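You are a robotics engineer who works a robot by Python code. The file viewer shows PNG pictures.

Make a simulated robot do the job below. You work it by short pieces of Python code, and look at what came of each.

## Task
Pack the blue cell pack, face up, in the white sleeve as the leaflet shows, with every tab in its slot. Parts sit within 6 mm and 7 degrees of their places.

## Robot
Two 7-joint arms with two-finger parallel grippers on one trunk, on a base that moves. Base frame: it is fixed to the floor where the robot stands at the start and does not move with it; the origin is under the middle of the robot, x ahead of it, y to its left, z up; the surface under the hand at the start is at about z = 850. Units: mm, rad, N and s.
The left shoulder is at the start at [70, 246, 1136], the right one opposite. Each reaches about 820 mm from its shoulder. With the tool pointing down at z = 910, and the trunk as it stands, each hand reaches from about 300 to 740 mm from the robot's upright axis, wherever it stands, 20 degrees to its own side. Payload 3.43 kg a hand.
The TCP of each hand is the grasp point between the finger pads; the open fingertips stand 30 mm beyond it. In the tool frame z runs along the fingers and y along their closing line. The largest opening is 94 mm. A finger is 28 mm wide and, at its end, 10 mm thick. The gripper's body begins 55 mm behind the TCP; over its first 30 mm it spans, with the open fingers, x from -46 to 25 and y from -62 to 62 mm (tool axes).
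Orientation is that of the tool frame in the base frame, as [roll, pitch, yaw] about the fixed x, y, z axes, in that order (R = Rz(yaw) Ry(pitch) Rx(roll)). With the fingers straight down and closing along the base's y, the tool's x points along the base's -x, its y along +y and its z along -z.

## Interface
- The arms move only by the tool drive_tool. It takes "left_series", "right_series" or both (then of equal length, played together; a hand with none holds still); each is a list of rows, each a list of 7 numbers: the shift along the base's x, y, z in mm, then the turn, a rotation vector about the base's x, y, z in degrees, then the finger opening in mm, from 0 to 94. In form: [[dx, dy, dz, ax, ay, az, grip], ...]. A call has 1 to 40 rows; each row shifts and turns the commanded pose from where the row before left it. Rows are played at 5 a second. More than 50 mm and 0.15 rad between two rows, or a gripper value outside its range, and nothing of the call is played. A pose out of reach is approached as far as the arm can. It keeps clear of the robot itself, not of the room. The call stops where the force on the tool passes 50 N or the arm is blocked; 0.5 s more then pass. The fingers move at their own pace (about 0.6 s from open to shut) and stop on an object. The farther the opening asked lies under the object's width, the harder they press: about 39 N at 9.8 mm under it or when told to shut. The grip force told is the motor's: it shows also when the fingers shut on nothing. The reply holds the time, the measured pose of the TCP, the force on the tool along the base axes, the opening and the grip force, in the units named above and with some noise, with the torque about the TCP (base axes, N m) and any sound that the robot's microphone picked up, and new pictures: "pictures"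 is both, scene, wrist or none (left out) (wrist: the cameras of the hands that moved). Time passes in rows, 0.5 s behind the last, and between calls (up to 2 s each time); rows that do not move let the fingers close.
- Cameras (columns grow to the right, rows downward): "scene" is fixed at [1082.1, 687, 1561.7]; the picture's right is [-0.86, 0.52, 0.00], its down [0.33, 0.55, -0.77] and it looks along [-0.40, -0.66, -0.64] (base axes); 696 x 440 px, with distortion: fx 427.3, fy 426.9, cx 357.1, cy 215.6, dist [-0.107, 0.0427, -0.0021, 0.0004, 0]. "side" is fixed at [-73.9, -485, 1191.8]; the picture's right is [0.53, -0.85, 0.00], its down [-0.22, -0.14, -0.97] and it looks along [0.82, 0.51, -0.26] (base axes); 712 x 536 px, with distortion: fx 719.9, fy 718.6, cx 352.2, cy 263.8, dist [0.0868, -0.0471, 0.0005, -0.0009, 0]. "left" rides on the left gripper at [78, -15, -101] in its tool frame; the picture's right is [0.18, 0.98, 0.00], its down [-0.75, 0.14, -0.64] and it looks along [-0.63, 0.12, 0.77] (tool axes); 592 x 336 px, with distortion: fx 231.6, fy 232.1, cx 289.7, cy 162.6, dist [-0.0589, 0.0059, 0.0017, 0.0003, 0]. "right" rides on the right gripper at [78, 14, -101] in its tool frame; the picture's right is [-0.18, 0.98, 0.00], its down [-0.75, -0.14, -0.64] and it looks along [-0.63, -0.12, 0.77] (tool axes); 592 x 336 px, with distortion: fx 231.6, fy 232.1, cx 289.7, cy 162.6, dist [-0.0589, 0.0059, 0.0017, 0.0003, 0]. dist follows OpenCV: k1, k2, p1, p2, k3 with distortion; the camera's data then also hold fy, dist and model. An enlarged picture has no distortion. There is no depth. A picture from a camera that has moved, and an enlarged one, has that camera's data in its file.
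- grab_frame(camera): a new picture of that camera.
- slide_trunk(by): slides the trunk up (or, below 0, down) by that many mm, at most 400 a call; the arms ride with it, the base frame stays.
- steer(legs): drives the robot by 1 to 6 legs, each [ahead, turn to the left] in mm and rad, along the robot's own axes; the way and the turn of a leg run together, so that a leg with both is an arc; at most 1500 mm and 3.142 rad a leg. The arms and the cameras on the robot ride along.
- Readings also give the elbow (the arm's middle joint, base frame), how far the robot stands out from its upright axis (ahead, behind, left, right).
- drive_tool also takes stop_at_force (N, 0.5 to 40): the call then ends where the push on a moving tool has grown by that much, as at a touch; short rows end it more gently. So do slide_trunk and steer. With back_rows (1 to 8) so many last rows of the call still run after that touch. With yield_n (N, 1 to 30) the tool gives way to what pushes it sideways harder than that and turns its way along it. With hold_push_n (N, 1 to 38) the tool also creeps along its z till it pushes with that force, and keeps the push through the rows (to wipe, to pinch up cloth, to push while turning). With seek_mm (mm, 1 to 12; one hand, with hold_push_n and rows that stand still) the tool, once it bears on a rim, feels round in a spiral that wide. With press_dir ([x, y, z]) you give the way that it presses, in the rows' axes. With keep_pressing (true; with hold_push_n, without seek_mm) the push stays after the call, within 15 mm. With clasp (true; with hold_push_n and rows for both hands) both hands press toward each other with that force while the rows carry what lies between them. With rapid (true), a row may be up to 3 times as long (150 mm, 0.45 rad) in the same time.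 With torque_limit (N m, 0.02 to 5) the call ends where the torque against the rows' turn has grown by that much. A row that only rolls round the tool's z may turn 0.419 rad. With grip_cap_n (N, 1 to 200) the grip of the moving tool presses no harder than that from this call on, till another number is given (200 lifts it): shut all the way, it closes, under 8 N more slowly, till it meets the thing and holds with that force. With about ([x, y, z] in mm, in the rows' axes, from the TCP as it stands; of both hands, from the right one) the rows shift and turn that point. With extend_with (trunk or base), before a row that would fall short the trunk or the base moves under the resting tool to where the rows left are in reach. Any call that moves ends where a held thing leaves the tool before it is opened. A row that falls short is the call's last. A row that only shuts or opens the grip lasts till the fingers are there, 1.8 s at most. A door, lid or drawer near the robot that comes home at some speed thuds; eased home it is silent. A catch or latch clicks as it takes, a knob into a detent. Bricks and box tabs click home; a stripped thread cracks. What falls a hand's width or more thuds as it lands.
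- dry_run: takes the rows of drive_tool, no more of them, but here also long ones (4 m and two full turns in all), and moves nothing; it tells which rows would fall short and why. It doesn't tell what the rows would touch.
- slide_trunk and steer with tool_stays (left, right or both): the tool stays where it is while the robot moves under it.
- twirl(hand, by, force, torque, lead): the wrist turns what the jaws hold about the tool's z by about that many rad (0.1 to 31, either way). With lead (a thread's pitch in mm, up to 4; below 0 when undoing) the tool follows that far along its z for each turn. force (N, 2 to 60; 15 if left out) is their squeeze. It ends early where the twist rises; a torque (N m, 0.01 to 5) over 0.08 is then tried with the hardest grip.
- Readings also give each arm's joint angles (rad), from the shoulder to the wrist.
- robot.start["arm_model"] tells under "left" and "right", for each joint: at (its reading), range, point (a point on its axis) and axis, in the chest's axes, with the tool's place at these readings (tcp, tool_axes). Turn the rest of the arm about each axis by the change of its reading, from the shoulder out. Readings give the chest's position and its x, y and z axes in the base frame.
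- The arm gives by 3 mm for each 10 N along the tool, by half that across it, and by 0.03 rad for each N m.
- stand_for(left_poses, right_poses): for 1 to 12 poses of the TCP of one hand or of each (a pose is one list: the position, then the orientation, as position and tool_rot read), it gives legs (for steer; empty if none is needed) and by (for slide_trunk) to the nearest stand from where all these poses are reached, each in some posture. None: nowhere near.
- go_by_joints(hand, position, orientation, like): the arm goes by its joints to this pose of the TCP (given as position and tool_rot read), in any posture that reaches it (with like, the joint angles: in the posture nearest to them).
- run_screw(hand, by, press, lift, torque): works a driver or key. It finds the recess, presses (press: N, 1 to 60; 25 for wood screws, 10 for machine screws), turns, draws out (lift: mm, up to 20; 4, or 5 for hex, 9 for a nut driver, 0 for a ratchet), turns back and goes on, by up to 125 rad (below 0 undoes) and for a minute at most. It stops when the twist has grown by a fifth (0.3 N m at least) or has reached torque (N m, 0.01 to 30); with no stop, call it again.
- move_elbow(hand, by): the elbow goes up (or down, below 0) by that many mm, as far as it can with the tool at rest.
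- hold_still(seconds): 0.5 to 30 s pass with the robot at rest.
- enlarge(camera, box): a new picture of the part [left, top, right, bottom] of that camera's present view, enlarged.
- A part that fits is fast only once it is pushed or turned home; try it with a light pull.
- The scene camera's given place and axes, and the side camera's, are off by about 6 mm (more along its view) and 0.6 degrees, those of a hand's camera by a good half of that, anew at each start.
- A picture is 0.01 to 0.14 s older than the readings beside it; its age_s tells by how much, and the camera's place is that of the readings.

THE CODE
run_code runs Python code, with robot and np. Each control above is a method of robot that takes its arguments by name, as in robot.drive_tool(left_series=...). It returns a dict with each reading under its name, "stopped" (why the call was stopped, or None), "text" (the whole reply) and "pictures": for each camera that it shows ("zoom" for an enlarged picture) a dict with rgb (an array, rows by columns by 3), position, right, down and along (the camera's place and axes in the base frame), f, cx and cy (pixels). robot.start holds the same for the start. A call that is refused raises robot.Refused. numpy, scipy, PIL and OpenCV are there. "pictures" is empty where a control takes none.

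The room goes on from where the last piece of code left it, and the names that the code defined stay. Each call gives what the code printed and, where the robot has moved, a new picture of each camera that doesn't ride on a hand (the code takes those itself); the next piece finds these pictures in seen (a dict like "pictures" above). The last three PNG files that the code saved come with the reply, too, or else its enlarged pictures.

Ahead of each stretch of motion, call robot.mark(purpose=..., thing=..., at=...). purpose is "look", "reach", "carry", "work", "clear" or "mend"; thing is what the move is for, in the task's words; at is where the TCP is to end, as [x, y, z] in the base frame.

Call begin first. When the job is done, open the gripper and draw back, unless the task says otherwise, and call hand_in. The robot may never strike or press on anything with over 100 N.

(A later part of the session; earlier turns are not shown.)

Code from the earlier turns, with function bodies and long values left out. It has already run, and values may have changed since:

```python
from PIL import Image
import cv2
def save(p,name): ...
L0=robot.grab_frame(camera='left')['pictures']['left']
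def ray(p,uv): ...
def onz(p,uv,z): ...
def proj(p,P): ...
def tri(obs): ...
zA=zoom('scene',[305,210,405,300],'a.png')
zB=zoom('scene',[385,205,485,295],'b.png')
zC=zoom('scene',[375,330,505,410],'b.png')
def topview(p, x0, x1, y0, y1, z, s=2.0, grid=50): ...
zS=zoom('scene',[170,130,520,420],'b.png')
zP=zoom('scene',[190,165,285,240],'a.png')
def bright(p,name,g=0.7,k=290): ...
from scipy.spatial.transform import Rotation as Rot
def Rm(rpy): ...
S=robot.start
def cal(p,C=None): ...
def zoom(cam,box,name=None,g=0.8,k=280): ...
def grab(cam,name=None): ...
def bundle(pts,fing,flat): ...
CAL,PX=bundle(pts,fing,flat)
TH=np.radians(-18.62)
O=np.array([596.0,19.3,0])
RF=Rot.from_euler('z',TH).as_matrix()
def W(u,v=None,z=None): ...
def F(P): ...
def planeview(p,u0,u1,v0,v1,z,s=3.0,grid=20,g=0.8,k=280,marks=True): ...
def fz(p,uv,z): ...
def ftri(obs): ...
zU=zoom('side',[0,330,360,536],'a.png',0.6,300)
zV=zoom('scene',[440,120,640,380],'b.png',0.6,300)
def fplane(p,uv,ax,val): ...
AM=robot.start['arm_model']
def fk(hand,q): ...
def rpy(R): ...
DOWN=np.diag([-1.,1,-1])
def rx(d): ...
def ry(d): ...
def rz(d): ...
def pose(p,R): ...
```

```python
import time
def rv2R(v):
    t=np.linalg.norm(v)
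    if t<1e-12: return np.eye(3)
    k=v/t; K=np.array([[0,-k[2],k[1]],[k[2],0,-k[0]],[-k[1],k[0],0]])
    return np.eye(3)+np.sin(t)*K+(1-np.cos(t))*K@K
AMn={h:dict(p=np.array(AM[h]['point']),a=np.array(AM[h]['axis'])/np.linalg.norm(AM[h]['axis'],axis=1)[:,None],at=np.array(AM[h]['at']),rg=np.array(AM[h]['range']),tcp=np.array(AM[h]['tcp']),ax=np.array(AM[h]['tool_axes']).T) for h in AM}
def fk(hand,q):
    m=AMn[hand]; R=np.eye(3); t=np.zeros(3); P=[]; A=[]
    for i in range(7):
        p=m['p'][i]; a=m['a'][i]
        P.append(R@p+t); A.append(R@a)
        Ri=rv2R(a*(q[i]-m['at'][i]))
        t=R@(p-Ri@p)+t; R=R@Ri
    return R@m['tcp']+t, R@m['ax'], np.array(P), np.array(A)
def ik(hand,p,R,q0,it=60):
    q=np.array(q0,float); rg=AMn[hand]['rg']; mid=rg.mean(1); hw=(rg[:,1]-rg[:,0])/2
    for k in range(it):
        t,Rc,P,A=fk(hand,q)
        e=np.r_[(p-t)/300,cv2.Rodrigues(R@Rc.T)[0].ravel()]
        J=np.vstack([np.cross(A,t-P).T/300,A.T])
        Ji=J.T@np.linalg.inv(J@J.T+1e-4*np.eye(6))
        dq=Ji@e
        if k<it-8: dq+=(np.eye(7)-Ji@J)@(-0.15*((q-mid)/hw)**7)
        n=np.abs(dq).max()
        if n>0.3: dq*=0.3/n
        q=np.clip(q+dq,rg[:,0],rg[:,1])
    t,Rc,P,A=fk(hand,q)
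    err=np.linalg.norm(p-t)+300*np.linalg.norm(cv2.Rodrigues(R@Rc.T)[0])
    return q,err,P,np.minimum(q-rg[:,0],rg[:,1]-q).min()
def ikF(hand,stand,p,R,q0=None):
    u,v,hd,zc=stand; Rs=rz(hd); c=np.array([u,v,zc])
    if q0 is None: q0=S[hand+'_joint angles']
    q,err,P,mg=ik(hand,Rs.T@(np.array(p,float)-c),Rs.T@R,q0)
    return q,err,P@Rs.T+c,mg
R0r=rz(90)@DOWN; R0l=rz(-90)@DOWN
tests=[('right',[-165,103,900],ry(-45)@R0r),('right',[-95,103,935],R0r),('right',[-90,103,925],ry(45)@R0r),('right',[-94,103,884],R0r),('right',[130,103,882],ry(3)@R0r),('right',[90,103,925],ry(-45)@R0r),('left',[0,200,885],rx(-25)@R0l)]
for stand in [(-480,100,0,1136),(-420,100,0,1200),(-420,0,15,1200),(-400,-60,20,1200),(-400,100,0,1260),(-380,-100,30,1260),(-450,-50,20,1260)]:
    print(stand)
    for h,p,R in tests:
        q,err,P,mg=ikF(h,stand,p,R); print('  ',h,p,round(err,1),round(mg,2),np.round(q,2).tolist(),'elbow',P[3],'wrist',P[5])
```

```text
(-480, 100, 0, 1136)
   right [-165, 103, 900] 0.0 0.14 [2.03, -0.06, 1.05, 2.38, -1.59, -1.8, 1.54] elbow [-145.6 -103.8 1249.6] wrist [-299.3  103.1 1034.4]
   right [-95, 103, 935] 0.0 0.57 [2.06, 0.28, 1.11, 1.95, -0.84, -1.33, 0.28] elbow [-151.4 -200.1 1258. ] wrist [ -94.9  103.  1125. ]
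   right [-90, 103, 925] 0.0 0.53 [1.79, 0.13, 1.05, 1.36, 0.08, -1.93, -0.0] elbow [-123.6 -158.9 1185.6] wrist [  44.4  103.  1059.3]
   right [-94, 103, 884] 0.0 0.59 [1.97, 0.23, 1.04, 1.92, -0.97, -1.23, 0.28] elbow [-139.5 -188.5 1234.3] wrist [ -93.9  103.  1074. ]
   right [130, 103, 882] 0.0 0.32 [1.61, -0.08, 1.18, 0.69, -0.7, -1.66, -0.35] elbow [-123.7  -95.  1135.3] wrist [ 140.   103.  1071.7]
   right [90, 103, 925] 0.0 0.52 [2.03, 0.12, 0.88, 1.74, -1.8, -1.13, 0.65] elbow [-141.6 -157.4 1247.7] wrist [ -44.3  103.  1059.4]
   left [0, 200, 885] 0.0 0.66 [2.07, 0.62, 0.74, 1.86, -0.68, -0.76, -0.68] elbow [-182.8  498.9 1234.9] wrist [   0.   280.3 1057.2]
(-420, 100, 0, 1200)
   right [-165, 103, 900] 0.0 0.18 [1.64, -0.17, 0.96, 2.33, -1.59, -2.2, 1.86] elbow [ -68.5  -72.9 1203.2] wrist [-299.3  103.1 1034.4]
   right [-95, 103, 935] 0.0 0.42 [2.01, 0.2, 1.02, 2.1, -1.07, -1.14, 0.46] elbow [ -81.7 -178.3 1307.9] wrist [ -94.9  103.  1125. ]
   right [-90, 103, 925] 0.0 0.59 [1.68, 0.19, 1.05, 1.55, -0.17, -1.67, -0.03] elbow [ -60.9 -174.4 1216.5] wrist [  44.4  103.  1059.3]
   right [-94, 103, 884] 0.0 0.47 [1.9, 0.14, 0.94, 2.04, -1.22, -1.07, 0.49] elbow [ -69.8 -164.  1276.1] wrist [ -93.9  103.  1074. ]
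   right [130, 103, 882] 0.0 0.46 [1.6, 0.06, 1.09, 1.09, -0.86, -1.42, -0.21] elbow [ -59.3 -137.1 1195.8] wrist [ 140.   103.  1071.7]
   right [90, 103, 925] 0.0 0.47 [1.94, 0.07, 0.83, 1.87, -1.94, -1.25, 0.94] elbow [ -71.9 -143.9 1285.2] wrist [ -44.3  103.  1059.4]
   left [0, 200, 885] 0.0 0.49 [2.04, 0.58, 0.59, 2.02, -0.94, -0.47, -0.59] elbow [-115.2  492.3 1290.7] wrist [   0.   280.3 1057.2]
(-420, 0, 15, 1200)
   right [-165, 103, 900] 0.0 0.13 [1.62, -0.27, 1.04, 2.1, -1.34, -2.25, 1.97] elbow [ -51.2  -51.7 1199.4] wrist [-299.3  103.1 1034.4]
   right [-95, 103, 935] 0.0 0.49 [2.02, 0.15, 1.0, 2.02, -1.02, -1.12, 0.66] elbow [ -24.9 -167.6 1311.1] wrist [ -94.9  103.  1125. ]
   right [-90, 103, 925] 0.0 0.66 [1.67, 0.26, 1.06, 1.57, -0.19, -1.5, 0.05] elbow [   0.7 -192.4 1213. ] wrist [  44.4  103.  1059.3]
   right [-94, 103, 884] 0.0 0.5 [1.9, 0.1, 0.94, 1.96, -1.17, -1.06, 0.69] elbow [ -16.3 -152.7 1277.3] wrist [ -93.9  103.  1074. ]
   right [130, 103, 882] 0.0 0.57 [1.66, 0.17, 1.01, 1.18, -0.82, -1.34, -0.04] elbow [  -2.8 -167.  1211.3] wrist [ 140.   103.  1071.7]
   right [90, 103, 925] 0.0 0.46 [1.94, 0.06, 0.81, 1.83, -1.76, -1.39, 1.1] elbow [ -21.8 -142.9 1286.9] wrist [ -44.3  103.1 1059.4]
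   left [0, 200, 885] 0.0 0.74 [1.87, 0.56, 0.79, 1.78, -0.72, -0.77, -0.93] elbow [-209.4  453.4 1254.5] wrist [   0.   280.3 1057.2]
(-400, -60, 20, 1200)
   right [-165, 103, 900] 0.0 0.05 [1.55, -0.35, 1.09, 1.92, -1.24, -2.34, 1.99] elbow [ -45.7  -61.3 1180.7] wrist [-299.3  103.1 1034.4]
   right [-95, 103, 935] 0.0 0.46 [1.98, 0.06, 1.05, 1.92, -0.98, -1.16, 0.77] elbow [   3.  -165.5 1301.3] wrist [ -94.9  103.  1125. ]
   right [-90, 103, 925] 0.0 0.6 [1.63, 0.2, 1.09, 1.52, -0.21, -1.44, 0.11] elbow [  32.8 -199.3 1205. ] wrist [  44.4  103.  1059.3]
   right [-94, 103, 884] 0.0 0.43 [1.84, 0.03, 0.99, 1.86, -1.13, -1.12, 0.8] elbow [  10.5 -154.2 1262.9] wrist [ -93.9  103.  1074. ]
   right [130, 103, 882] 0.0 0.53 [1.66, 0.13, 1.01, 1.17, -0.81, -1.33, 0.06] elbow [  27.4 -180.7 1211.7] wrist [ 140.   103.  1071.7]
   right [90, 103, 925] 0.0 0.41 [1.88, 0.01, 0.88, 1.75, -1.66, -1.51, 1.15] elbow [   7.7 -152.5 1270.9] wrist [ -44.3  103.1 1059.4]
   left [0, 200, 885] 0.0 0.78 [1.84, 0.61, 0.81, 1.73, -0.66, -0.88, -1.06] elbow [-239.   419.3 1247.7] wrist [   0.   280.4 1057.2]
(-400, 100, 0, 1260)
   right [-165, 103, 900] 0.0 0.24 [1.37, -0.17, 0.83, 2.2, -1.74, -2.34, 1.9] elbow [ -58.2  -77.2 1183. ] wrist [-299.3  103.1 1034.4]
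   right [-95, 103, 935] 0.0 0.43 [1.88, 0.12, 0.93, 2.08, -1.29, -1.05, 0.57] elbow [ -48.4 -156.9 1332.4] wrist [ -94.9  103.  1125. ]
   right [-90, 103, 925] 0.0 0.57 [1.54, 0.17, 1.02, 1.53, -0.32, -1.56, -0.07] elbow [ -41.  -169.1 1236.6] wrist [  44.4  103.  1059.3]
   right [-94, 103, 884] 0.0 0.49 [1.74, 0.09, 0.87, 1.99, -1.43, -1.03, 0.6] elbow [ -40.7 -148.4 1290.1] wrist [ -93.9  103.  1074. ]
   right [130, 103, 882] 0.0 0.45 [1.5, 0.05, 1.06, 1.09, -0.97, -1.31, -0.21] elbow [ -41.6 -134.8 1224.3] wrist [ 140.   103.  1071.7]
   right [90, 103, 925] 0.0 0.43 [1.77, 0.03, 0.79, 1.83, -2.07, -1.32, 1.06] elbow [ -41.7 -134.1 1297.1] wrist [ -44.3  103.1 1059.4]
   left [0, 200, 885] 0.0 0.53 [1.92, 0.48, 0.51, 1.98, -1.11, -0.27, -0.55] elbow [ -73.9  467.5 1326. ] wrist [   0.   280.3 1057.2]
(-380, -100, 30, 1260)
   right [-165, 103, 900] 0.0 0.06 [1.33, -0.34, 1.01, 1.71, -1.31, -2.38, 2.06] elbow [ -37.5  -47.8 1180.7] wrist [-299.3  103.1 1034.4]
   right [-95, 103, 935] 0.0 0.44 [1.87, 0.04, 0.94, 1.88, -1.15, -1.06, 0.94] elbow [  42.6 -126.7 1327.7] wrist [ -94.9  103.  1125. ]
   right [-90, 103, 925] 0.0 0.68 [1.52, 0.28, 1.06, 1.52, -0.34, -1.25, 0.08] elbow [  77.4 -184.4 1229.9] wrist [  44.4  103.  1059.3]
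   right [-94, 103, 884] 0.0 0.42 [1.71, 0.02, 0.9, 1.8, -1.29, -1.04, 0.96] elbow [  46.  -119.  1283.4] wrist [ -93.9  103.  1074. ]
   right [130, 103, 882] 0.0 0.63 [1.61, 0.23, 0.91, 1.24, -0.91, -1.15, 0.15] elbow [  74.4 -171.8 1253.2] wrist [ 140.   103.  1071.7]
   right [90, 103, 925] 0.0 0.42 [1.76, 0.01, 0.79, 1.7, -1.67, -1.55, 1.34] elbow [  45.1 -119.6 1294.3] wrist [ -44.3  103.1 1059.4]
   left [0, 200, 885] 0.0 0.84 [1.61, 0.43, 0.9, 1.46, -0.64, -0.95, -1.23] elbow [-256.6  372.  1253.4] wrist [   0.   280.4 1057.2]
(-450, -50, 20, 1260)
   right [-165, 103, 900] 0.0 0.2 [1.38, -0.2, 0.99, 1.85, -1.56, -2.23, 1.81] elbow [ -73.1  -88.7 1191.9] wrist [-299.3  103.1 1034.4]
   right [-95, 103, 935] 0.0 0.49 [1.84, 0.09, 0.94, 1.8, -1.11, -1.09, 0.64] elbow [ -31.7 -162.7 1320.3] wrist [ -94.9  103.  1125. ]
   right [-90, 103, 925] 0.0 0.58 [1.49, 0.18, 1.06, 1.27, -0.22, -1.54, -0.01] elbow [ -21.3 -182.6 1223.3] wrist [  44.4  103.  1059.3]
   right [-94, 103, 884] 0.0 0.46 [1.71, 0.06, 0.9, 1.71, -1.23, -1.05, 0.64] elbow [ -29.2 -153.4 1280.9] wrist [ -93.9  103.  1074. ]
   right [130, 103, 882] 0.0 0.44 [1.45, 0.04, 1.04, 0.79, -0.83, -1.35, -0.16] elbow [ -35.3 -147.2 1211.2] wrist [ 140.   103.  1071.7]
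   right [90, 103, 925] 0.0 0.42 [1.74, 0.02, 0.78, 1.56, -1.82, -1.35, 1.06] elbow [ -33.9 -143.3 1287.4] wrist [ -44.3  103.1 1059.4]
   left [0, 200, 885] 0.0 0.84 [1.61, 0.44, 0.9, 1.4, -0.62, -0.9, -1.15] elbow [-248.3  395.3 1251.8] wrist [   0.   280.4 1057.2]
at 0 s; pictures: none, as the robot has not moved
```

```python
LEAF=np.array([[13+(163-13)*s,v,855+260*s] for s in np.linspace(0,1,31) for v in np.linspace(-446,-26,43)])
def clear_leaf(P):
    pts_=np.vstack([np.linspace(P[3],P[4],5),np.linspace(P[4],P[5],10),np.linspace(P[5],P[6],3),np.linspace(P[1],P[3],6)])
    return np.linalg.norm(pts_[:,None]-LEAF[None],axis=2).min()
for tl in (0,-8):
  tests=[('right',[349,-250,903],ry(tl)@R0r),('left',[349,-46,903],ry(tl)@R0l),('right',[330,60,970],ry(tl)@R0r),('left',[330,254,970],ry(tl)@R0l),('right',[160,60,970],ry(tl)@R0r),('right',[0,6,886],ry(tl)@R0r),('left',[0,200,886],ry(tl)@R0l)]
  for stand in [(-230,-50,-10,1260),(-250,-50,-5,1260),(-230,0,-10,1260),(-280,-80,0,1260),(-260,0,-10,1260)]:
    print(tl,stand)
    for h,p,R in tests:
        q,err,P,mg=ikF(h,stand,p,R); print('  ',h,p,round(err,1),round(mg,2),np.round(q,2).tolist(),'elbow',P[3],'leaf',round(clear_leaf(P)))
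zX=zoom('scene',[360,380,560,440],'a.png')
zY=zoom('right',[520,130,592,240],'b.png')
print(fz(zX,(110,330),849.3))
```

```text
9.8 -207.2 1134.6] leaf 7
   left [330, 254, 970] 0.0 0.74 [2.22, 0.93, 0.37, 1.66, -0.88, -1.1, -0.73] elbow [  79.9  373.9 1349.3] leaf 326
   right [160, 60, 970] 0.0 0.16 [1.52, -0.24, 1.33, 1.35, -1.1, -1.59, 0.32] elbow [  82.3 -257.2 1238. ] leaf 66
   right [0, 6, 886] 0.0 0.3 [1.39, -0.11, 1.12, 1.89, -1.47, -1.46, 0.77] elbow [  80.1 -296.6 1197.4] leaf 97
   left [0, 200, 886] 99.7 0.0 [2.4, 1.09, -0.33, 2.51, -2.3, -0.91, 0.46] elbow [  30.8  419.3 1333.4] leaf 262
0 (-250, -50, -5, 1260)
   right [349, -250, 903] 0.0 0.69 [1.53, 0.29, 1.04, 0.99, -0.92, -1.31, -0.65] elbow [  75.9 -384.4 1234.8] leaf 75
   left [349, -46, 903] 0.0 0.42 [1.63, 0.01, 0.78, 0.93, -0.65, -1.18, -0.44] elbow [ 129.1  147.3 1257.4] leaf 134
   right [330, 60, 970] 234.1 0.0 [1.35, -0.4, 1.24, 0.03, -0.85, -1.71, -0.49] elbow [  56.5 -184.5 1194.6] leaf 64
   left [330, 254, 970] 0.0 0.91 [2.06, 0.73, 0.5, 1.47, -0.74, -1.11, -0.82] elbow [  66.6  353.5 1343. ] leaf 326
   right [160, 60, 970] 0.0 0.24 [1.6, -0.16, 1.26, 1.37, -1.04, -1.5, 0.29] elbow [  84.9 -252.1 1258.5] leaf 71
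   right [0, 6, 886] 0.0 0.33 [1.5, -0.07, 1.07, 1.91, -1.45, -1.33, 0.76] elbow [  86.5 -281.4 1226.6] leaf 100
   left [0, 200, 886] 26.9 0.0 [2.22, 0.94, -0.01, 2.51, -2.12, -0.85, 0.4] elbow [  14.8  409.2 1338.6] leaf 247
0 (-230, 0, -10, 1260)
   right [349, -250, 903] 0.0 0.69 [1.53, 0.29, 1.06, 0.99, -0.93, -1.31, -0.73] elbow [  65.3 -361.9 1233.5] leaf 72
   left [349, -46, 903] 0.0 0.44 [1.69, 0.03, 0.74, 1.07, -0.67, -1.11, -0.31] elbow [ 166.   170.  1273.5] leaf 151
   right [330, 60, 970] 118.4 0.0 [1.39, -0.4, 1.42, 0.32, -1.05, -1.69, -0.37] elbow [  66.9 -160.1 1211. ] leaf 78
   left [330, 254, 970] 0.0 0.78 [2.19, 0.8, 0.41, 1.69, -0.85, -1.05, -0.64] elbow [  99.8  395.3 1359.5] leaf 326
   right [160, 60, 970] 0.0 0.3 [1.66, -0.11, 1.21, 1.53, -1.05, -1.43, 0.27] elbow [  86.5 -246.7 1275.3] leaf 75
   right [0, 6, 886] 0.0 0.37 [1.57, -0.03, 1.0, 2.04, -1.51, -1.26, 0.75] elbow [  86.  -272.3 1243.1] leaf 100
   left [0, 200, 886] 94.6 0.0 [2.03, 0.9, 0.12, 2.51, -2.23, -1.0, 0.75] elbow [  94.8  420.6 1315.5] leaf 249
0 (-280, -80, 0, 1260)
   right [349, -250, 903] 0.0 0.69 [1.52, 0.29, 1.04, 0.89, -0.88, -1.32, -0.65] elbow [  73.5 -384.3 1230.1] leaf 73
   left [349, -46, 903] 0.0 0.24 [1.45, -0.16, 0.89, 0.46, -0.62, -1.39, -0.62] elbow [  67.7   98.  1206.4] leaf 93
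   right [330, 60, 970] 199.9 0.0 [1.39, -0.4, 1.09, 0.03, -0.64, -1.72, -0.4] elbow [  39.3 -188.9 1200.3] leaf 73
   left [330, 254, 970] 0.0 0.97 [1.89, 0.57, 0.62, 1.15, -0.6, -1.22, -0.97] elbow [  37.5  308.7 1315.6] leaf 325
   right [160, 60, 970] 0.0 0.23 [1.58, -0.17, 1.26, 1.23, -1.01, -1.52, 0.25] elbow [  70.6 -249.8 1253.8] leaf 71
   right [0, 6, 886] 0.0 0.34 [1.52, -0.07, 1.07, 1.81, -1.39, -1.3, 0.72] elbow [  76.  -281.4 1232.1] leaf 100
   left [0, 200, 886] 0.0 0.1 [2.24, 0.76, 0.04, 2.41, -1.94, -0.65, 0.16] elbow [ -26.1  364.5 1367.6] leaf 245
0 (-260, 0, -10, 1260)
   right [349, -250, 903] 0.0 0.56 [1.46, 0.16, 1.11, 0.7, -0.87, -1.39, -0.84] elbow [  44.6 -324.8 1213.5] leaf 56
   left [349, -46, 903] 0.0 0.4 [1.61, -0.0, 0.78, 0.85, -0.62, -1.21, -0.4] elbow [ 133.3  158.2 1249.7] leaf 136
   right [330, 60, 970] 244.8 0.0 [1.38, -0.4, 1.21, 0.05, -0.81, -1.7, -0.51] elbow [  35.3 -161.4 1201. ] leaf 69
   left [330, 254, 970] 0.0 0.86 [2.11, 0.75, 0.46, 1.54, -0.77, -1.08, -0.71] elbow [  84.   380.4 1350.5] leaf 326
   right [160, 60, 970] 0.0 0.28 [1.63, -0.12, 1.23, 1.41, -1.03, -1.47, 0.19] elbow [  56.7 -241.4 1265.9] leaf 74
   right [0, 6, 886] 0.0 0.38 [1.59, -0.02, 1.0, 1.97, -1.46, -1.22, 0.64] elbow [  56.2 -275.2 1250.7] leaf 100
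   left [0, 200, 886] 41.5 0.0 [2.09, 0.82, 0.14, 2.51, -2.14, -0.89, 0.68] elbow [  73.8  403.3 1333.7] leaf 244
-8 (-230, -50, -10, 1260)
   right [349, -250, 903] 0.0 0.67 [1.57, 0.27, 1.03, 1.16, -1.13, -1.13, -0.56] elbow [  68.  -407.  1243.8] leaf 70
   left [349, -46, 903] 0.0 0.52 [1.85, 0.12, 0.58, 1.36, -0.87, -0.83, -0.24] elbow [ 165.4  147.9 1315.8] leaf 135
   right [330, 60, 970] 55.3 0.0 [1.36, -0.4, 1.51, 0.63, -1.34, -1.62, -0.15] elbow [  65.7 -209.7 1205.9] leaf 69
   left [330, 254, 970] 0.0 0.65 [2.32, 0.96, 0.28, 1.78, -1.09, -0.93, -0.65] elbow [  65.9  384.  1356.5] leaf 315
   right [160, 60, 970] 0.0 0.18 [1.53, -0.23, 1.31, 1.45, -1.26, -1.56, 0.43] elbow [  83.2 -261.3 1241.6] leaf 72
   right [0, 6, 886] 0.0 0.29 [1.34, -0.11, 1.12, 1.94, -1.61, -1.59, 0.92] elbow [  76.5 -294.4 1183.3] leaf 101
   left [0, 200, 886] 139.0 0.0 [2.45, 1.15, -0.47, 2.51, -2.57, -1.03, 0.63] elbow [  14.8  431.2 1324. ] leaf 280
-8 (-250, -50, -5, 1260)
   right [349, -250, 903] 0.0 0.77 [1.58, 0.36, 1.0, 1.17, -1.12, -1.11, -0.57] elbow [  69.6 -405.5 1248. ] leaf 73
   left [349, -46, 903] 0.0 0.43 [1.72, 0.03, 0.71, 1.11, -0.84, -0.98, -0.33] elbow [ 129.2  153.5 1279.8] leaf 123
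   right [330, 60, 970] 124.7 0.0 [1.39, -0.4, 1.43, 0.32, -1.21, -1.56, -0.32] elbow [  59.4 -183.6 1209.4] leaf 73
   left [330, 254, 970] 0.0 0.83 [2.14, 0.77, 0.44, 1.6, -0.94, -0.92, -0.75] elbow [  53.8  364.6 1353.4] leaf 315
   right [160, 60, 970] 0.0 0.25 [1.62, -0.15, 1.24, 1.47, -1.21, -1.46, 0.41] elbow [  85.3 -254.7 1264.7] leaf 77
   right [0, 6, 886] 0.0 0.33 [1.46, -0.08, 1.07, 1.95, -1.59, -1.46, 0.93] elbow [  84.6 -278.3 1214.1] leaf 107
   left [0, 200, 886] 70.9 0.0 [2.23, 1.15, -0.08, 2.51, -2.34, -1.04, 0.48] elbow [ -25.8  443.6 1308.1] leaf 261
-8 (-230, 0, -10, 1260)
   right [349, -250, 903] 0.0 0.77 [1.58, 0.37, 1.02, 1.17, -1.12, -1.12, -0.66] elbow [  56.4 -383.9 1246. ] leaf 68
   left [349, -46, 903] 0.0 0.43 [1.76, 0.03, 0.68, 1.21, -0.86, -0.94, -0.18] elbow [ 164.5  170.6 1293.3] leaf 135
   right [330, 60, 970] 0.0 0.06 [1.44, -0.34, 1.37, 0.71, -1.19, -1.54, -0.2] elbow [  73.6 -176.5 1220.8] leaf 83
   left [330, 254, 970] 0.0 0.69 [2.27, 0.81, 0.32, 1.8, -1.07, -0.86, -0.55] elbow [  89.8  400.3 1371.9] leaf 315
   right [160, 60, 970] 0.0 0.3 [1.69, -0.1, 1.2, 1.63, -1.22, -1.39, 0.39] elbow [  86.1 -248.1 1283. ] leaf 81
   right [0, 6, 886] 0.0 0.36 [1.52, -0.04, 1.0, 2.09, -1.66, -1.4, 0.93] elbow [  85.2 -269.3 1230.6] leaf 112
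   left [0, 200, 886] 131.5 0.0 [1.96, 0.95, 0.11, 2.51, -2.43, -1.19, 0.93] elbow [  88.1  431.9 1298. ] leaf 259
-8 (-280, -80, 0, 1260)
   right [349, -250, 903] 0.0 0.77 [1.57, 0.37, 1.0, 1.1, -1.08, -1.13, -0.56] elbow [  68.9 -407.6 1244.6] leaf 71
   left [349, -46, 903] 0.0 0.35 [1.57, -0.05, 0.82, 0.8, -0.81, -1.12, -0.5] elbow [  77.8  129.  1240.3] leaf 99
   right [330, 60, 970] 219.5 0.0 [1.38, -0.4, 1.17, 0.03, -0.91, -1.56, -0.43] elbow [  38.5 -188.1 1198.9] leaf 68
   left [330, 254, 970] 0.0 1.01 [1.96, 0.64, 0.58, 1.31, -0.78, -1.0, -0.93] elbow [  23.6  325.3 1329.3] leaf 315
   right [160, 60, 970] 0.0 0.25 [1.61, -0.16, 1.24, 1.34, -1.18, -1.47, 0.37] elbow [  71.7 -253.7 1260.7] leaf 78
   right [0, 6, 886] 0.0 0.32 [1.49, -0.08, 1.08, 1.86, -1.54, -1.41, 0.89] elbow [  74.4 -277.8 1222.6] leaf 114
   left [0, 200, 886] 0.0 0.04 [2.23, 1.02, 0.03, 2.48, -2.18, -0.87, 0.28] elbow [ -71.6  412.5 1330.2] leaf 251
-8 (-260, 0, -10, 1260)
   right [349, -250, 903] 0.0 0.68 [1.51, 0.28, 1.07, 0.96, -1.05, -1.17, -0.76] elbow [  36.4 -358.  1229.7] leaf 56
   left [349, -46, 903] 0.0 0.42 [1.69, 0.01, 0.71, 1.04, -0.8, -1.01, -0.28] elbow [ 134.9  165.1 1272.8] leaf 125
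   right [330, 60, 970] 31.3 0.02 [1.41, -0.38, 1.41, 0.55, -1.21, -1.55, -0.3] elbow [  39.7 -166.8 1214.9] leaf 73
   left [330, 254, 970] 0.0 0.78 [2.19, 0.77, 0.38, 1.67, -0.98, -0.89, -0.63] elbow [  73.5  388.4 1362.5] leaf 315
   right [160, 60, 970] 0.0 0.29 [1.66, -0.11, 1.21, 1.52, -1.2, -1.4, 0.3] elbow [  56.5 -245.3 1274.7] leaf 81
   right [0, 6, 886] 0.0 0.37 [1.57, -0.03, 1.0, 2.03, -1.62, -1.33, 0.82] elbow [  56.  -272.3 1242.9] leaf 114
   left [0, 200, 886] 83.2 0.0 [2.01, 0.94, 0.14, 2.51, -2.34, -1.1, 0.83] elbow [  59.2  428.5 1308.6] leaf 253
[111.3 489.4 849.3]
at 0 s; pictures: a.png, b.png
```

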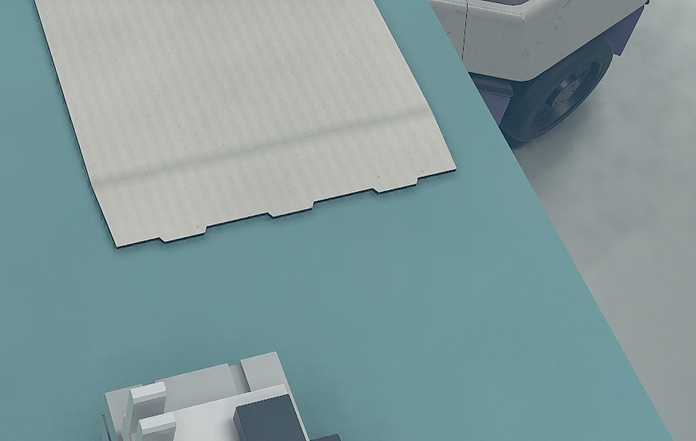

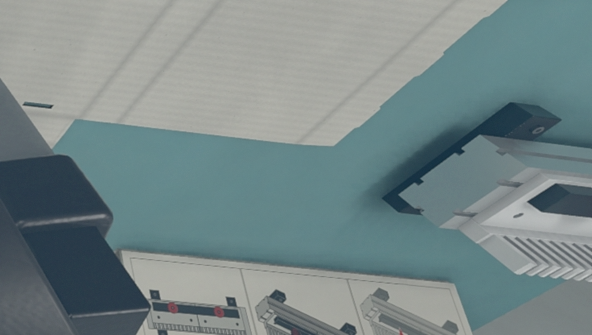

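```python
print('obj',fz(zY,(381,197),849.3),fz(zY,(510,102),849.3))
LAST=dict(S); LOG=[]
def upd(r,show=True):
    global LAST
    LAST.update({k:v for k,v in r.items() if k!='pictures'}); LOG.append({k:v for k,v in r.items() if k!='pictures'})
    if show: rep(r)
    return r
def cur(h): return F(LAST[h+'_position']), RF.T@Rm(LAST[h+'_tool_rot']), LAST[h+'_gripper_width']
def rep(r):
    print('t',r.get('time_s'),'stopped:',r['stopped'])
    for h in ('left','right'):
        p,R,g=cur(h); print('  ',h,p,'z',np.round(R[:,2],3).tolist(),'y',np.round(R[:,1],3).tolist(),'g',g,'gf',LAST[h+'_grasp_force'],'F',np.array(LAST[h+'_ft_force'])@RF,'M',np.round(np.array(LAST[h+'_moment'])@RF,2).tolist())
    known=set(S.keys())
    for k in r:
        if k not in known: print('  ',k,':',r[k])
def stand():
    x,y,h=LAST['robot x, y, heading']; p=F([x,y,0]); return (p[0],p[1],np.degrees(h-TH),LAST['chest position'][2])
robot.mark(purpose='reach',thing='white sleeve',at=W(0,103,1000).tolist())
r=upd(robot.slide_trunk(by=115))
u,v,hd,_=stand(); d=np.array([-425-u,-25-v]); a=np.degrees(np.arctan2(d[1],d[0]))
r=upd(robot.steer(legs=[[0,float(np.radians(a-hd))],[float(np.linalg.norm(d)),0],[0,float(np.radians(14-a))]]))
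print(r['text']); print(stand())
```

```text
obj [155.4 563.9 849.3] [ 27.4 566.3 849.3]
t 2.1 stopped: None
   left [-146.   164.8 1298.3] z [0.001, -0.0, -1.0] y [-0.32, 0.947, -0.001] g 93.8 gf 0.1 F [0.2 0.1 0. ] M [-0.01, -0.0, -0.03]
   right [-136.4 -246.1 1295.1] z [0.001, 0.002, -1.0] y [-0.32, 0.948, 0.002] g 93.9 gf 0.1 F [ 0.5 -0.   0.2] M [0.03, -0.01, -0.04]
t 7.6 stopped: None
   left [  12.7  315.9 1299.1] z [0.0, -0.001, -1.0] y [-0.249, 0.969, -0.001] g 93.8 gf 0.0 F [ 0.1 -0.3  0.3] M [-0.01, -0.03, 0.0]
   right [  -8.9  -93.  1294.6] z [0.001, -0.0, -1.0] y [-0.249, 0.969, -0.001] g 93.9 gf 0.0 F [-1.2  0.  -0.6] M [0.01, -0.03, 0.01]
time_s: 7.6
left_position: [708.9, 314.6, 1299.1]
left_tool_rot: [-3.141, 0.0, 3.068]
left_ft_force: [0.0, -0.3, 0.3]
left_moment: [-0.02, -0.03, 0.0]
left_gripper_width: 93.8
left_grasp_force: 0.0
left_joint angles: [2.824, 0.227, 0.3, 1.48, 0.213, -1.703, 0.792]
left_elbow: [390.8, 419.3, 1511.5]
right_position: [557.9, -66.0, 1294.6]
right_tool_rot: [-3.141, 0.001, 3.068]
right_ft_force: [-1.1, 0.4, -0.6]
right_moment: [0.0, -0.03, 0.01]
right_gripper_width: 93.9
right_grasp_force: 0.0
right_joint angles: [2.962, 0.597, 0.693, 1.943, -0.021, -1.777, 1.326]
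right_elbow: [289.0, -272.5, 1494.1]
trunk travel left (down, up): [-831.0, 9.0]
robot x, y, heading: [185.1, 126.2, -0.071]
stands out: [571.0, 272.0, 370.0, 470.0]
chest position: [182.5, 132.1, 1250.6]
chest axes: [[0.9973, -0.0738, 0.0], [0.0738, 0.9973, -0.0006], [0.0001, 0.0006, 1.0]]
(np.float64(-423.5243814411794), np.float64(-29.891776877033546), np.float64(14.551999654571157), 1250.6)
at 8 s; pictures: scene, side
```

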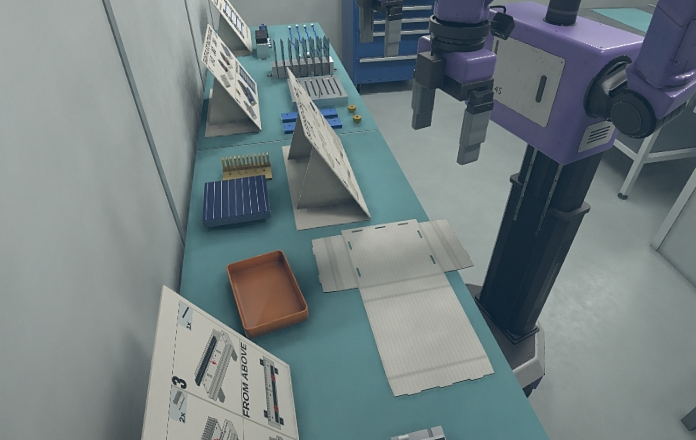

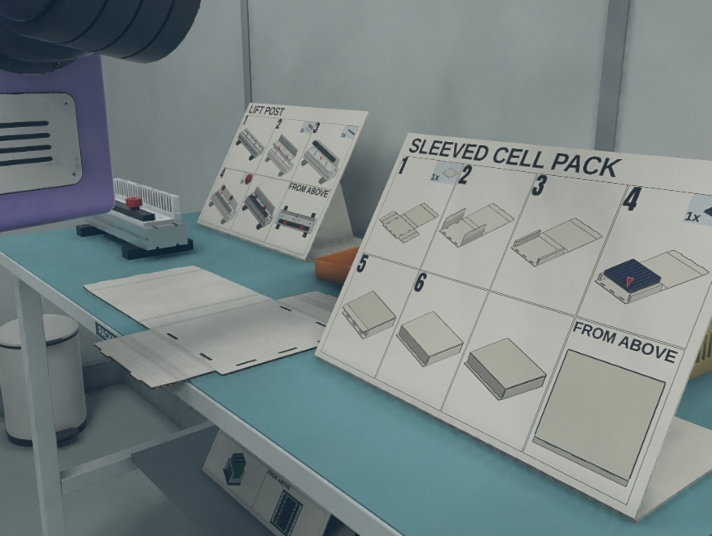

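```python
ZT=852.3; ZM=ZT-1.5
SL=np.zeros(3) # sleeve offset du,dv,yaw(deg)
def SP(P):
    P=np.array(P,float); return P@rz(SL[2]).T+np.array([SL[0],SL[1],0])
def rect(u0,u1,v0,v1,z): return [[u0,v0,z],[u1,v0,z],[u1,v1,z],[u0,v1,z],[u0,v0,z]]
def chain(th,L=(34,10.3,32.1,3)):
    # outward coordinate s, height z of creases (mid-plane)
    a=np.radians(np.cumsum(list(th)+[0])); P=[np.array([99.3,ZM])]
    for l,t in zip(L,a): P.append(P[-1]+l*np.array([np.cos(t),np.sin(t)]))
    return np.array(P)
def base_lines():
    Ls=[rect(-99.3,99.3,0,195,ZT)]
    for s in (-1,1):
        for v in (58.3,148.3): Ls.append(rect(s*89-2.5,s*89+2.5,v-14,v+14,ZT))
    for u in (-60,0,60): Ls.append(rect(u-14,u+14,8.9,13.9,ZT))
    return [SP(l) for l in Ls]
def flap_lines(sg,th):
    C=chain(th); Ls=[]
    for i in range(3):
        e=2.8 if i==2 else 0
        Ls.append([[sg*C[i,0],16,C[i,1]],[sg*C[i+1,0],16+e,C[i+1,1]],[sg*C[i+1,0],191-e,C[i+1,1]],[sg*C[i,0],191,C[i,1]]])
    return [SP(l) for l in Ls]
def finger_lines(h):
    p,R,g=cur(h); Ls=[]
    for s in (-1,1):
        Ls.append([p+R@np.array(v) for v in ([14,s*g/2,0],[14,s*g/2,30],[-14,s*g/2,30],[-14,s*(g/2+10),30],[14,s*(g/2+10),30],[14,s*g/2,30])])
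    return Ls
def overlay(p,Ls,name=None,g=0.8,k=280,col=(255,0,0)):
    im=np.ascontiguousarray(np.clip((p['rgb']/255.)**g*k,0,255).astype(np.uint8)); q=cal(p)
    for l in Ls:
        l=np.array(l,float); l=np.vstack([np.linspace(l[i],l[i+1],6) for i in range(len(l)-1)])
        ok=(W(l)-q['position'])@q['along']>10
        uv=proj(q,W(l))
        for i in range(len(l)-1):
            if ok[i] and ok[i+1] and np.abs(uv[i:i+2]).max()<5000: cv2.line(im,tuple((uv[i]*16).astype(int).tolist()),tuple((uv[i+1]*16).astype(int).tolist()),col,1,cv2.LINE_AA,4)
    if name: Image.fromarray(im).save(name)
    return im
def zat(cam,P,pad=8):
    f=cal(grab(cam)); uv=proj(f,W(np.array(P,float))); H,Wd=f['rgb'].shape[:2]
    b=[max(0,uv[:,0].min()-pad),max(0,uv[:,1].min()-pad),min(Wd,uv[:,0].max()+pad),min(H,uv[:,1].max()+pad)]
    return zoom(cam,b)
z1=zat('left',rect(-180,100,0,200,ZT)); overlay(z1,base_lines(),'a.png')
z2=zat('right',rect(-180,100,0,200,ZT)); overlay(z2,base_lines(),'b.png')
z3=zoom('scene',[390,80,520,175]); overlay(z3,finger_lines('left'),'c.png');
```

```text
at 8 s; pictures: a.png, b.png, c.png
```

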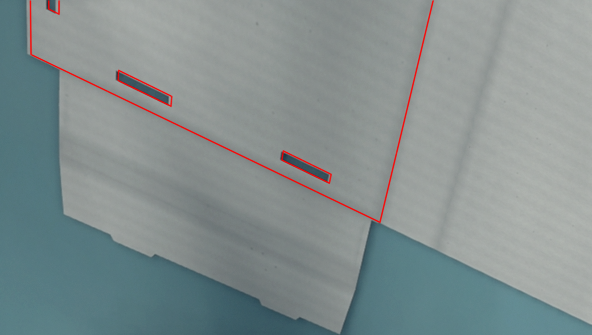

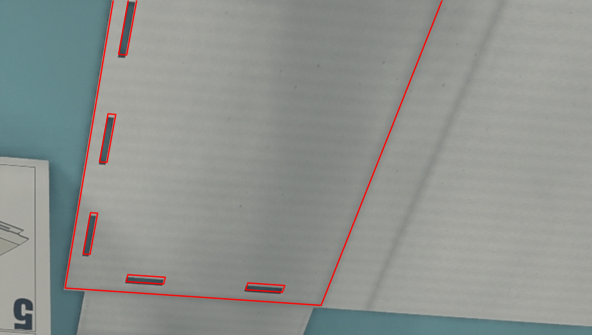

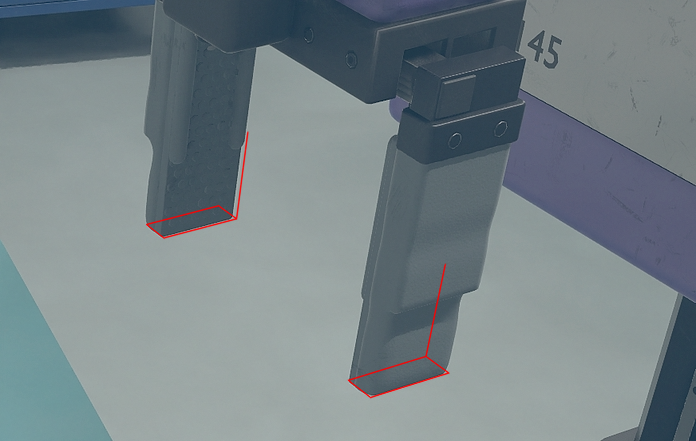

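```python
from scipy.interpolate import PchipInterpolator, CubicSpline
from scipy.spatial.transform import Slerp
CMD={h:cur(h) for h in ('left','right')}
def sync(h): 
    p,R,g=cur(h); CMD[h]=(p,R,CMD[h][2])
def tcp_for(pt,R,loc): return np.array(pt,float)-R@np.array(loc,float)
def path(h,wps,n,ease=True,ts=None):
    w=[CMD[h]]+[(np.array(p,float),R,g) for p,R,g in wps]
    if ts is None:
        d=[max(np.linalg.norm(w[i+1][0]-w[i][0]),250*Rot.from_matrix(w[i+1][1]@w[i][1].T).magnitude(),1e-3) for i in range(len(w)-1)]
        ts=np.r_[0,np.cumsum(d)]
    ts=np.array(ts,float)/ts[-1]
    s=np.arange(1,n+1)/n
    if ease: s=0.35*s+0.65*(3*s**2-2*s**3)
    s=np.clip(s,0,1)
    P=PchipInterpolator(ts,np.array([x[0] for x in w]))(s)
    Rs=Slerp(ts,Rot.from_matrix([x[1] for x in w]))(s).as_matrix()
    G=np.interp(s,ts,[x[2] for x in w])
    return list(zip(P,Rs,G))
def torows(h,ps):
    p0,R0_,_=CMD[h]; rows=[]
    for p,R,g in ps:
        rows.append([float(x) for x in np.r_[RF@(p-p0),np.degrees(RF@Rot.from_matrix(R@R0_.T).as_rotvec()),np.clip(g,0,94)]]); p0,R0_=p,R
    return rows
def dry(left=None,right=None):
    kw={h+'_series':torows(h,ps) for h,ps in (('left',left),('right',right)) if ps}
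    print(robot.dry_run(**kw)['text'])
def go(left=None,right=None,show=True,**opt):
    hs={h:ps for h,ps in (('left',left),('right',right)) if ps}
    r=robot.drive_tool(**{h+'_series':torows(h,ps) for h,ps in hs.items()},**opt)
    upd(r,show)
    for h,ps in hs.items():
        CMD[h]=(np.array(ps[-1][0],float),ps[-1][1],ps[-1][2])
        if show: print('   err',h,cur(h)[0]-CMD[h][0],np.degrees(Rot.from_matrix(cur(h)[1]@CMD[h][1].T).as_rotvec()))
        if r['stopped'] or 'hold_push_n' in opt: sync(h)
    return r
def still(h,n,g=None): return [(CMD[h][0],CMD[h][1],CMD[h][2] if g is None else g)]*n
def lin(h,d,n,g=None):
    p,R,g0=CMD[h]; g=g0 if g is None else g
    return [(p+np.array(d,float)*(i+1)/n,R,g0+(g-g0)*(i+1)/n) for i in range(n)]
def mark(purpose,thing,p): robot.mark(purpose=purpose,thing=thing,at=[float(x) for x in W(p)])
RH=rx(-30)@R0l
pH=tcp_for([0,185,ZT],RH,[14,0,30])
VW=95
Rn=ry(-40)@R0r
pn=tcp_for([-175.7,VW,ZT-3],Rn,[25-5,0,14])
pl_=path('left',[(pH+[0,25,90],RH,66),(pH+[0,0,6],RH,66)],20)
pr_=path('right',[(np.array([-130,20,1130]),ry(-15)@rz(60)@DOWN,70),(pn-Rn[:,2]*50,Rn,50),(pn,Rn,50)],20)
print(pH,pn); dry(pl_,pr_)
print(np.abs(np.array(torows('right',pr_))).max(0),np.abs(np.array(torows('left',pl_))).max(0))
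```

```text
[  0.  187.9 885.3] [-184.7  115.   860. ]
right hand would fall short: row 13, 14, 15, 16, 17 (row 13: the arm would meet the robot's body; short by 19.0 mm and 0.052 rad; another posture of the arm reaches the last pose; with extend_with the robot looks for a place from which the rows are in reach)
[13.  21.5 32.2  2.9  2.6  6.7 92.7] [ 3.6  8.1 28.2  2.3  1.5  8.  93.1]
at 8 s; pictures: scene, side
```

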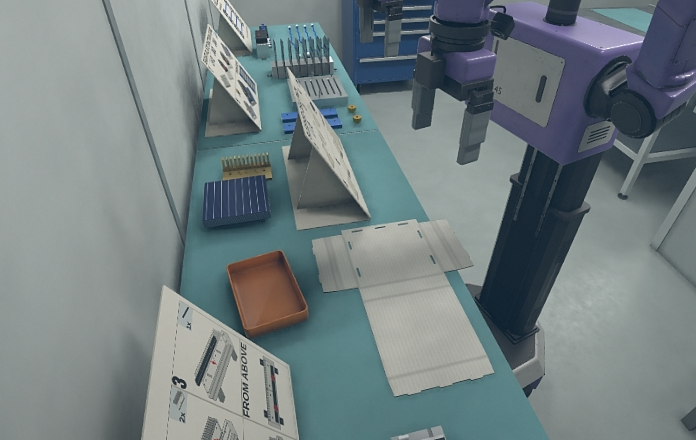

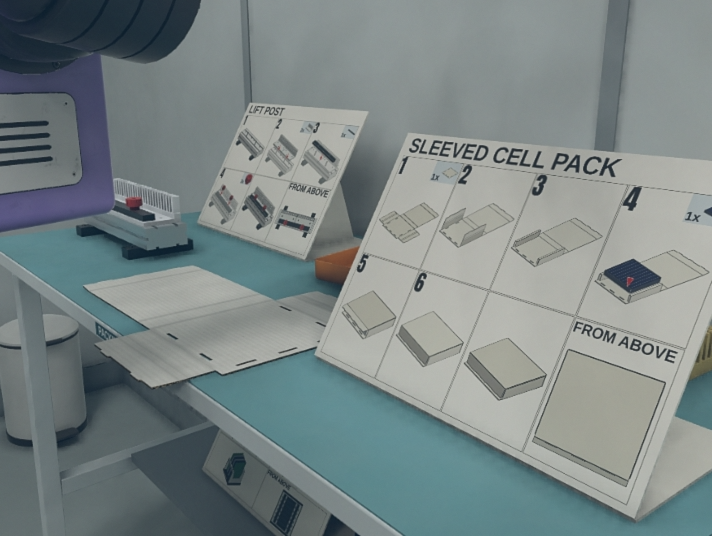

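```python
for a0 in (-35,-30,-25):
    Rn=ry(a0)@R0r
    pn=tcp_for([-175.7,VW,ZT-3],Rn,[0,21,14])
    pr_=path('right',[(np.array([-110,50,1090]),rz(70)@DOWN,70),(pn-Rn[:,2]*40,ry(a0+5)@R0r,50),(pn,Rn,50)],20)
    print(a0,pn); dry(pl_,pr_)
```

```text
-35 [-166.5   95.   872.8]
right hand would fall short: row 17, 18 (row 17: the arm would meet the robot's body; short by 17.0 mm and 0.052 rad; another posture of the arm reaches the last pose; with extend_with the robot looks for a place from which the rows are in reach)
-30 [-164.5   95.   871.9]
every row is in reach
-25 [-162.6   95.   870.9]
every row is in reach
at 8 s; pictures: scene, side
```

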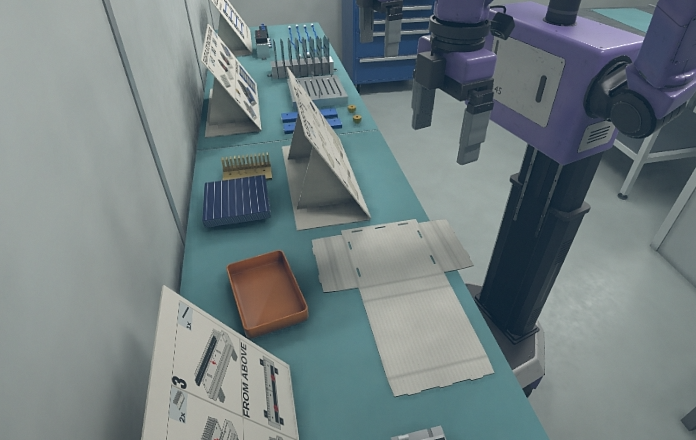

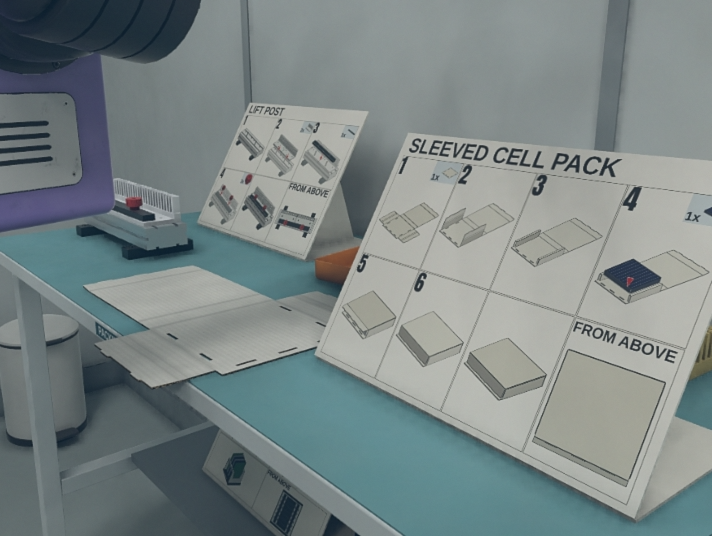

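```python
a0=-28; Rn=ry(a0)@R0r
pn=tcp_for([-175.7,VW,ZT-3],Rn,[0,25,14])
pr_=path('right',[(np.array([-110,50,1090]),rz(70)@DOWN,70),(pn-Rn[:,2]*40,ry(a0+5)@R0r,60),(pn-Rn[:,2]*20,ry(a0+2)@R0r,60),(pn,Rn,60)],22)
pl_=path('left',[(pH+[0,25,90],RH,66),(pH+[0,0,6],RH,66)],22)
t=robot.dry_run(left_series=torows('left',pl_),right_series=torows('right',pr_))['text']; print(t)
if t.startswith('every'):
    mark('reach','white sleeve: base and near side flap',pn)
    r=go(pl_,pr_)
    mark('work','white sleeve: hold its base down',pH)
    r=go(left=still('left',6),hold_push_n=18,press_dir=[0,0,-1],keep_pressing=True); print(r['text'])
    overlay(grab('right'),base_lines()+flap_lines(-1,[0,0,0])+finger_lines('right'),'a.png')
    overlay(grab('left'),base_lines()+flap_lines(-1,[0,0,0])+finger_lines('right'),'b.png')
    overlay(zoom('side',[70,260,300,400]),finger_lines('left')+finger_lines('right'),'c.png')
```

```text
every row is in reach
t 12.7 stopped: None
   left [ -0.1 187.7 891.5] z [0.003, -0.503, -0.864] y [1.0, 0.003, 0.001] g 66.2 gf 0.1 F [0.3 0.  0.8] M [-0.0, 0.01, 0.01]
   right [-160.3   93.4  874.6] z [0.466, -0.002, -0.885] y [-0.885, 0.0, -0.466] g 59.2 gf 0.0 F [ 0.2  0.3 -1.4] M [-0.0, 0.01, -0.01]
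   left joints allow a turn about the tool's z of : [2.094, -5.236]
   right joints allow a turn about the tool's z of : [1.396, -4.538]
   err left [-0.1 -0.2  0.2] [-0.2 -0.1  0.2]
   err right [-0.1 -1.6  1.2] [-0.1  0.2 -0.1]
t 14.0 stopped: None
   left [  0.1 187.6 885.7] z [0.004, -0.505, -0.863] y [1.0, 0.005, 0.001] g 66.3 gf 1.1 F [-0.   0.6 17.1] M [-0.07, 0.2, 0.0]
   right [-161.2   92.7  874.6] z [0.467, -0.001, -0.884] y [-0.884, 0.001, -0.467] g 59.2 gf 0.2 F [-1.4  0.2  0.2] M [-0.01, -0.01, 0.01]
   left_mean force : [-0.23, 0.52, 12.97]
   left_still pressing with : 18
   right_mean force : [-0.2, 0.04, 0.15]
   left joints allow a turn about the tool's z of : [2.094, -5.411]
   err left [ 0.1 -0.3 -5.6] [-0.3 -0.1  0.3]
time_s: 14.0
left_position: [656.0, 197.0, 885.7]
left_tool_rot: [3.14, 0.529, 1.25]
left_ft_force: [0.2, 0.6, 17.1]
left_mean force: [-0.23, 0.52, 12.97]
left_still pressing with: 18
left_moment: [0.0, 0.21, 0.0]
left_gripper_width: 66.3
left_grasp_force: 1.1
left_joint angles: [1.7, 0.588, 0.798, 1.639, -0.597, -0.717, -1.19]
left_elbow: [534.4, 496.4, 1263.7]
right_position: [472.8, 158.6, 874.6]
right_tool_rot: [-2.656, -0.001, -1.897]
right_ft_force: [-1.3, 0.6, 0.2]
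right_mean force: [-0.2, 0.04, 0.15]
right_moment: [-0.01, -0.01, 0.01]
right_gripper_width: 59.2
right_grasp_force: 0.2
right_joint angles: [1.71, -0.318, 0.874, 1.941, -1.587, -1.491, 1.534]
right_elbow: [510.8, -26.5, 1271.8]
left joints allow a turn about the tool's z of: [2.094, -5.411]
trunk travel left (down, up): [-831.0, 9.0]
robot x, y, heading: [185.1, 126.2, -0.071]
stands out: [550.0, 272.0, 469.0, 315.0]
chest position: [180.7, 132.2, 1250.6]
chest axes: [[0.9973, -0.0732, 0.0018], [0.0732, 0.9973, 0.0002], [-0.0018, -0.0001, 1.0]]
at 14 s; pictures: scene, side, a.png, b.png, c.png
```

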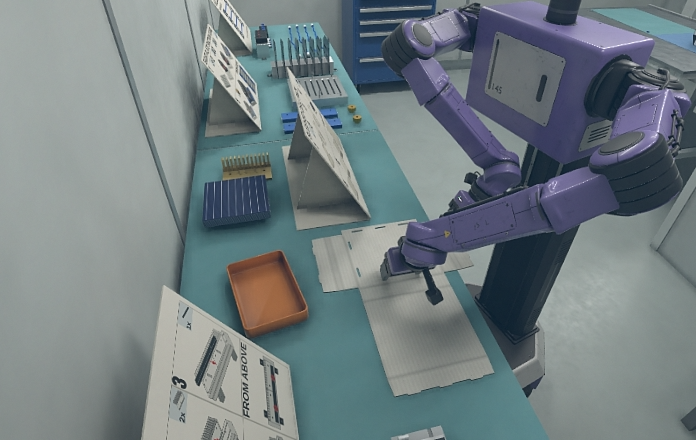

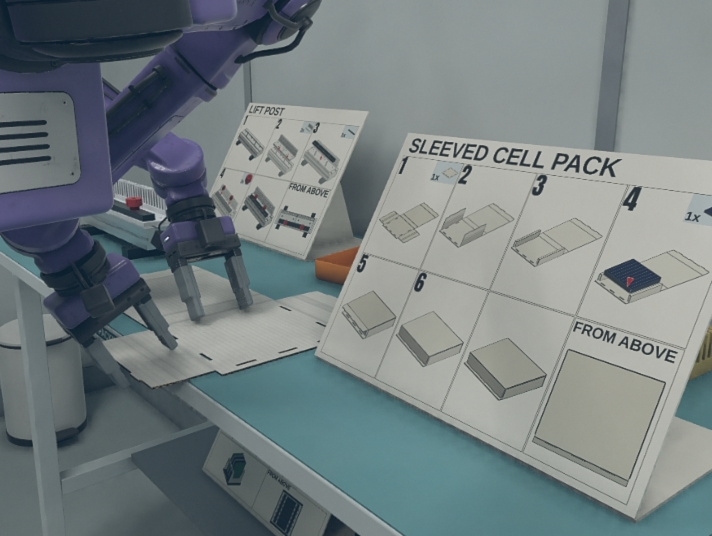

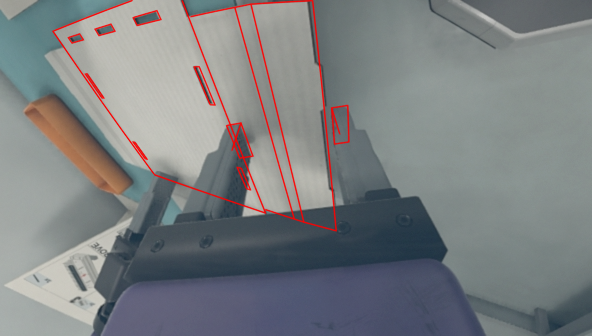

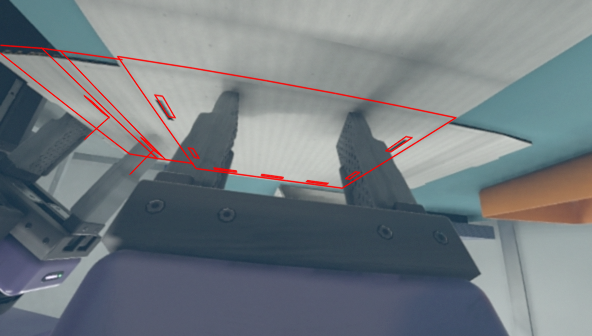

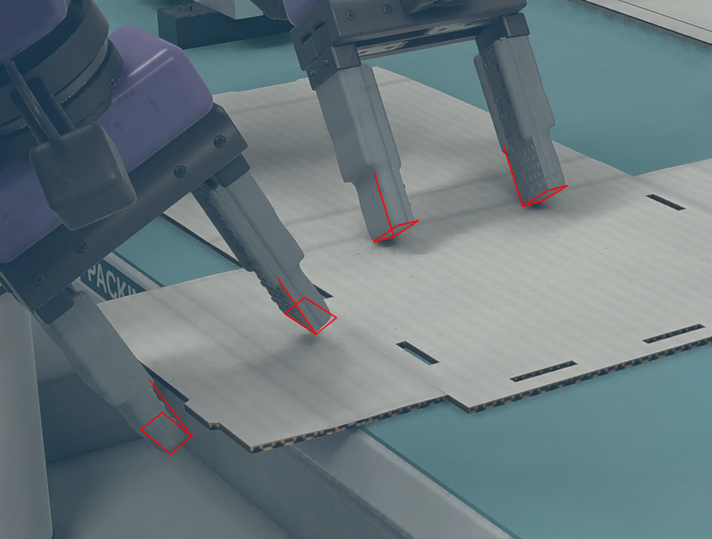

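```python
def edge_pt(sg,th,rad=75.8,off=1.5,v=None):
    t=np.radians(th)
    return SP([sg*(99.3+rad*np.cos(t)+off*np.sin(t)),VW if v is None else v,ZM+rad*np.sin(t)-off*np.cos(t)])
def mf(r,h): return np.round(np.array(r[h+'_mean force'])@RF,2).tolist()
ps=[]
for th in (3,9,16,24,32,40,46,50):
    R=ry(-28+th*28/90)@R0r
    ps.append((tcp_for(edge_pt(-1,th),R,[0,30,14]),R,60))
mark('work','white sleeve: raise the near side wall',ps[-1][0])
r=go(right=ps+[ps[-1]]*3); print(mf(r,'right'))
overlay(grab('right'),base_lines()+flap_lines(-1,[50,0,0]),'a.png')
overlay(grab('left'),base_lines()+flap_lines(-1,[50,0,0]),'b.png')
zz=zoom('side',[120,290,260,395]); overlay(zz,[],'c.png');
```

```text
t 16.3 stopped: None
   left [  0.1 187.6 885.7] z [0.005, -0.505, -0.863] y [1.0, 0.005, 0.002] g 66.3 gf 0.9 F [ 0.1  0.3 18.4] M [-0.06, 0.27, -0.04]
   right [-125.9   93.4  930.8] z [0.211, 0.002, -0.977] y [-0.977, -0.005, -0.211] g 59.5 gf 1.5 F [-2.9 -0.5 -0.1] M [0.01, 0.08, -0.01]
   left_mean force : [0.3, -0.08, 17.76]
   left_still pressing with : 18
   right_mean force : [-3.06, 0.74, 0.3]
   right joints allow a turn about the tool's z of : [1.92, -4.014]
   err right [-3.  -1.6  2.8] [0.1 0.3 0.3]
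[-3.14, -0.28, 0.3]
at 16 s; pictures: scene, side, a.png, b.png, c.png
```

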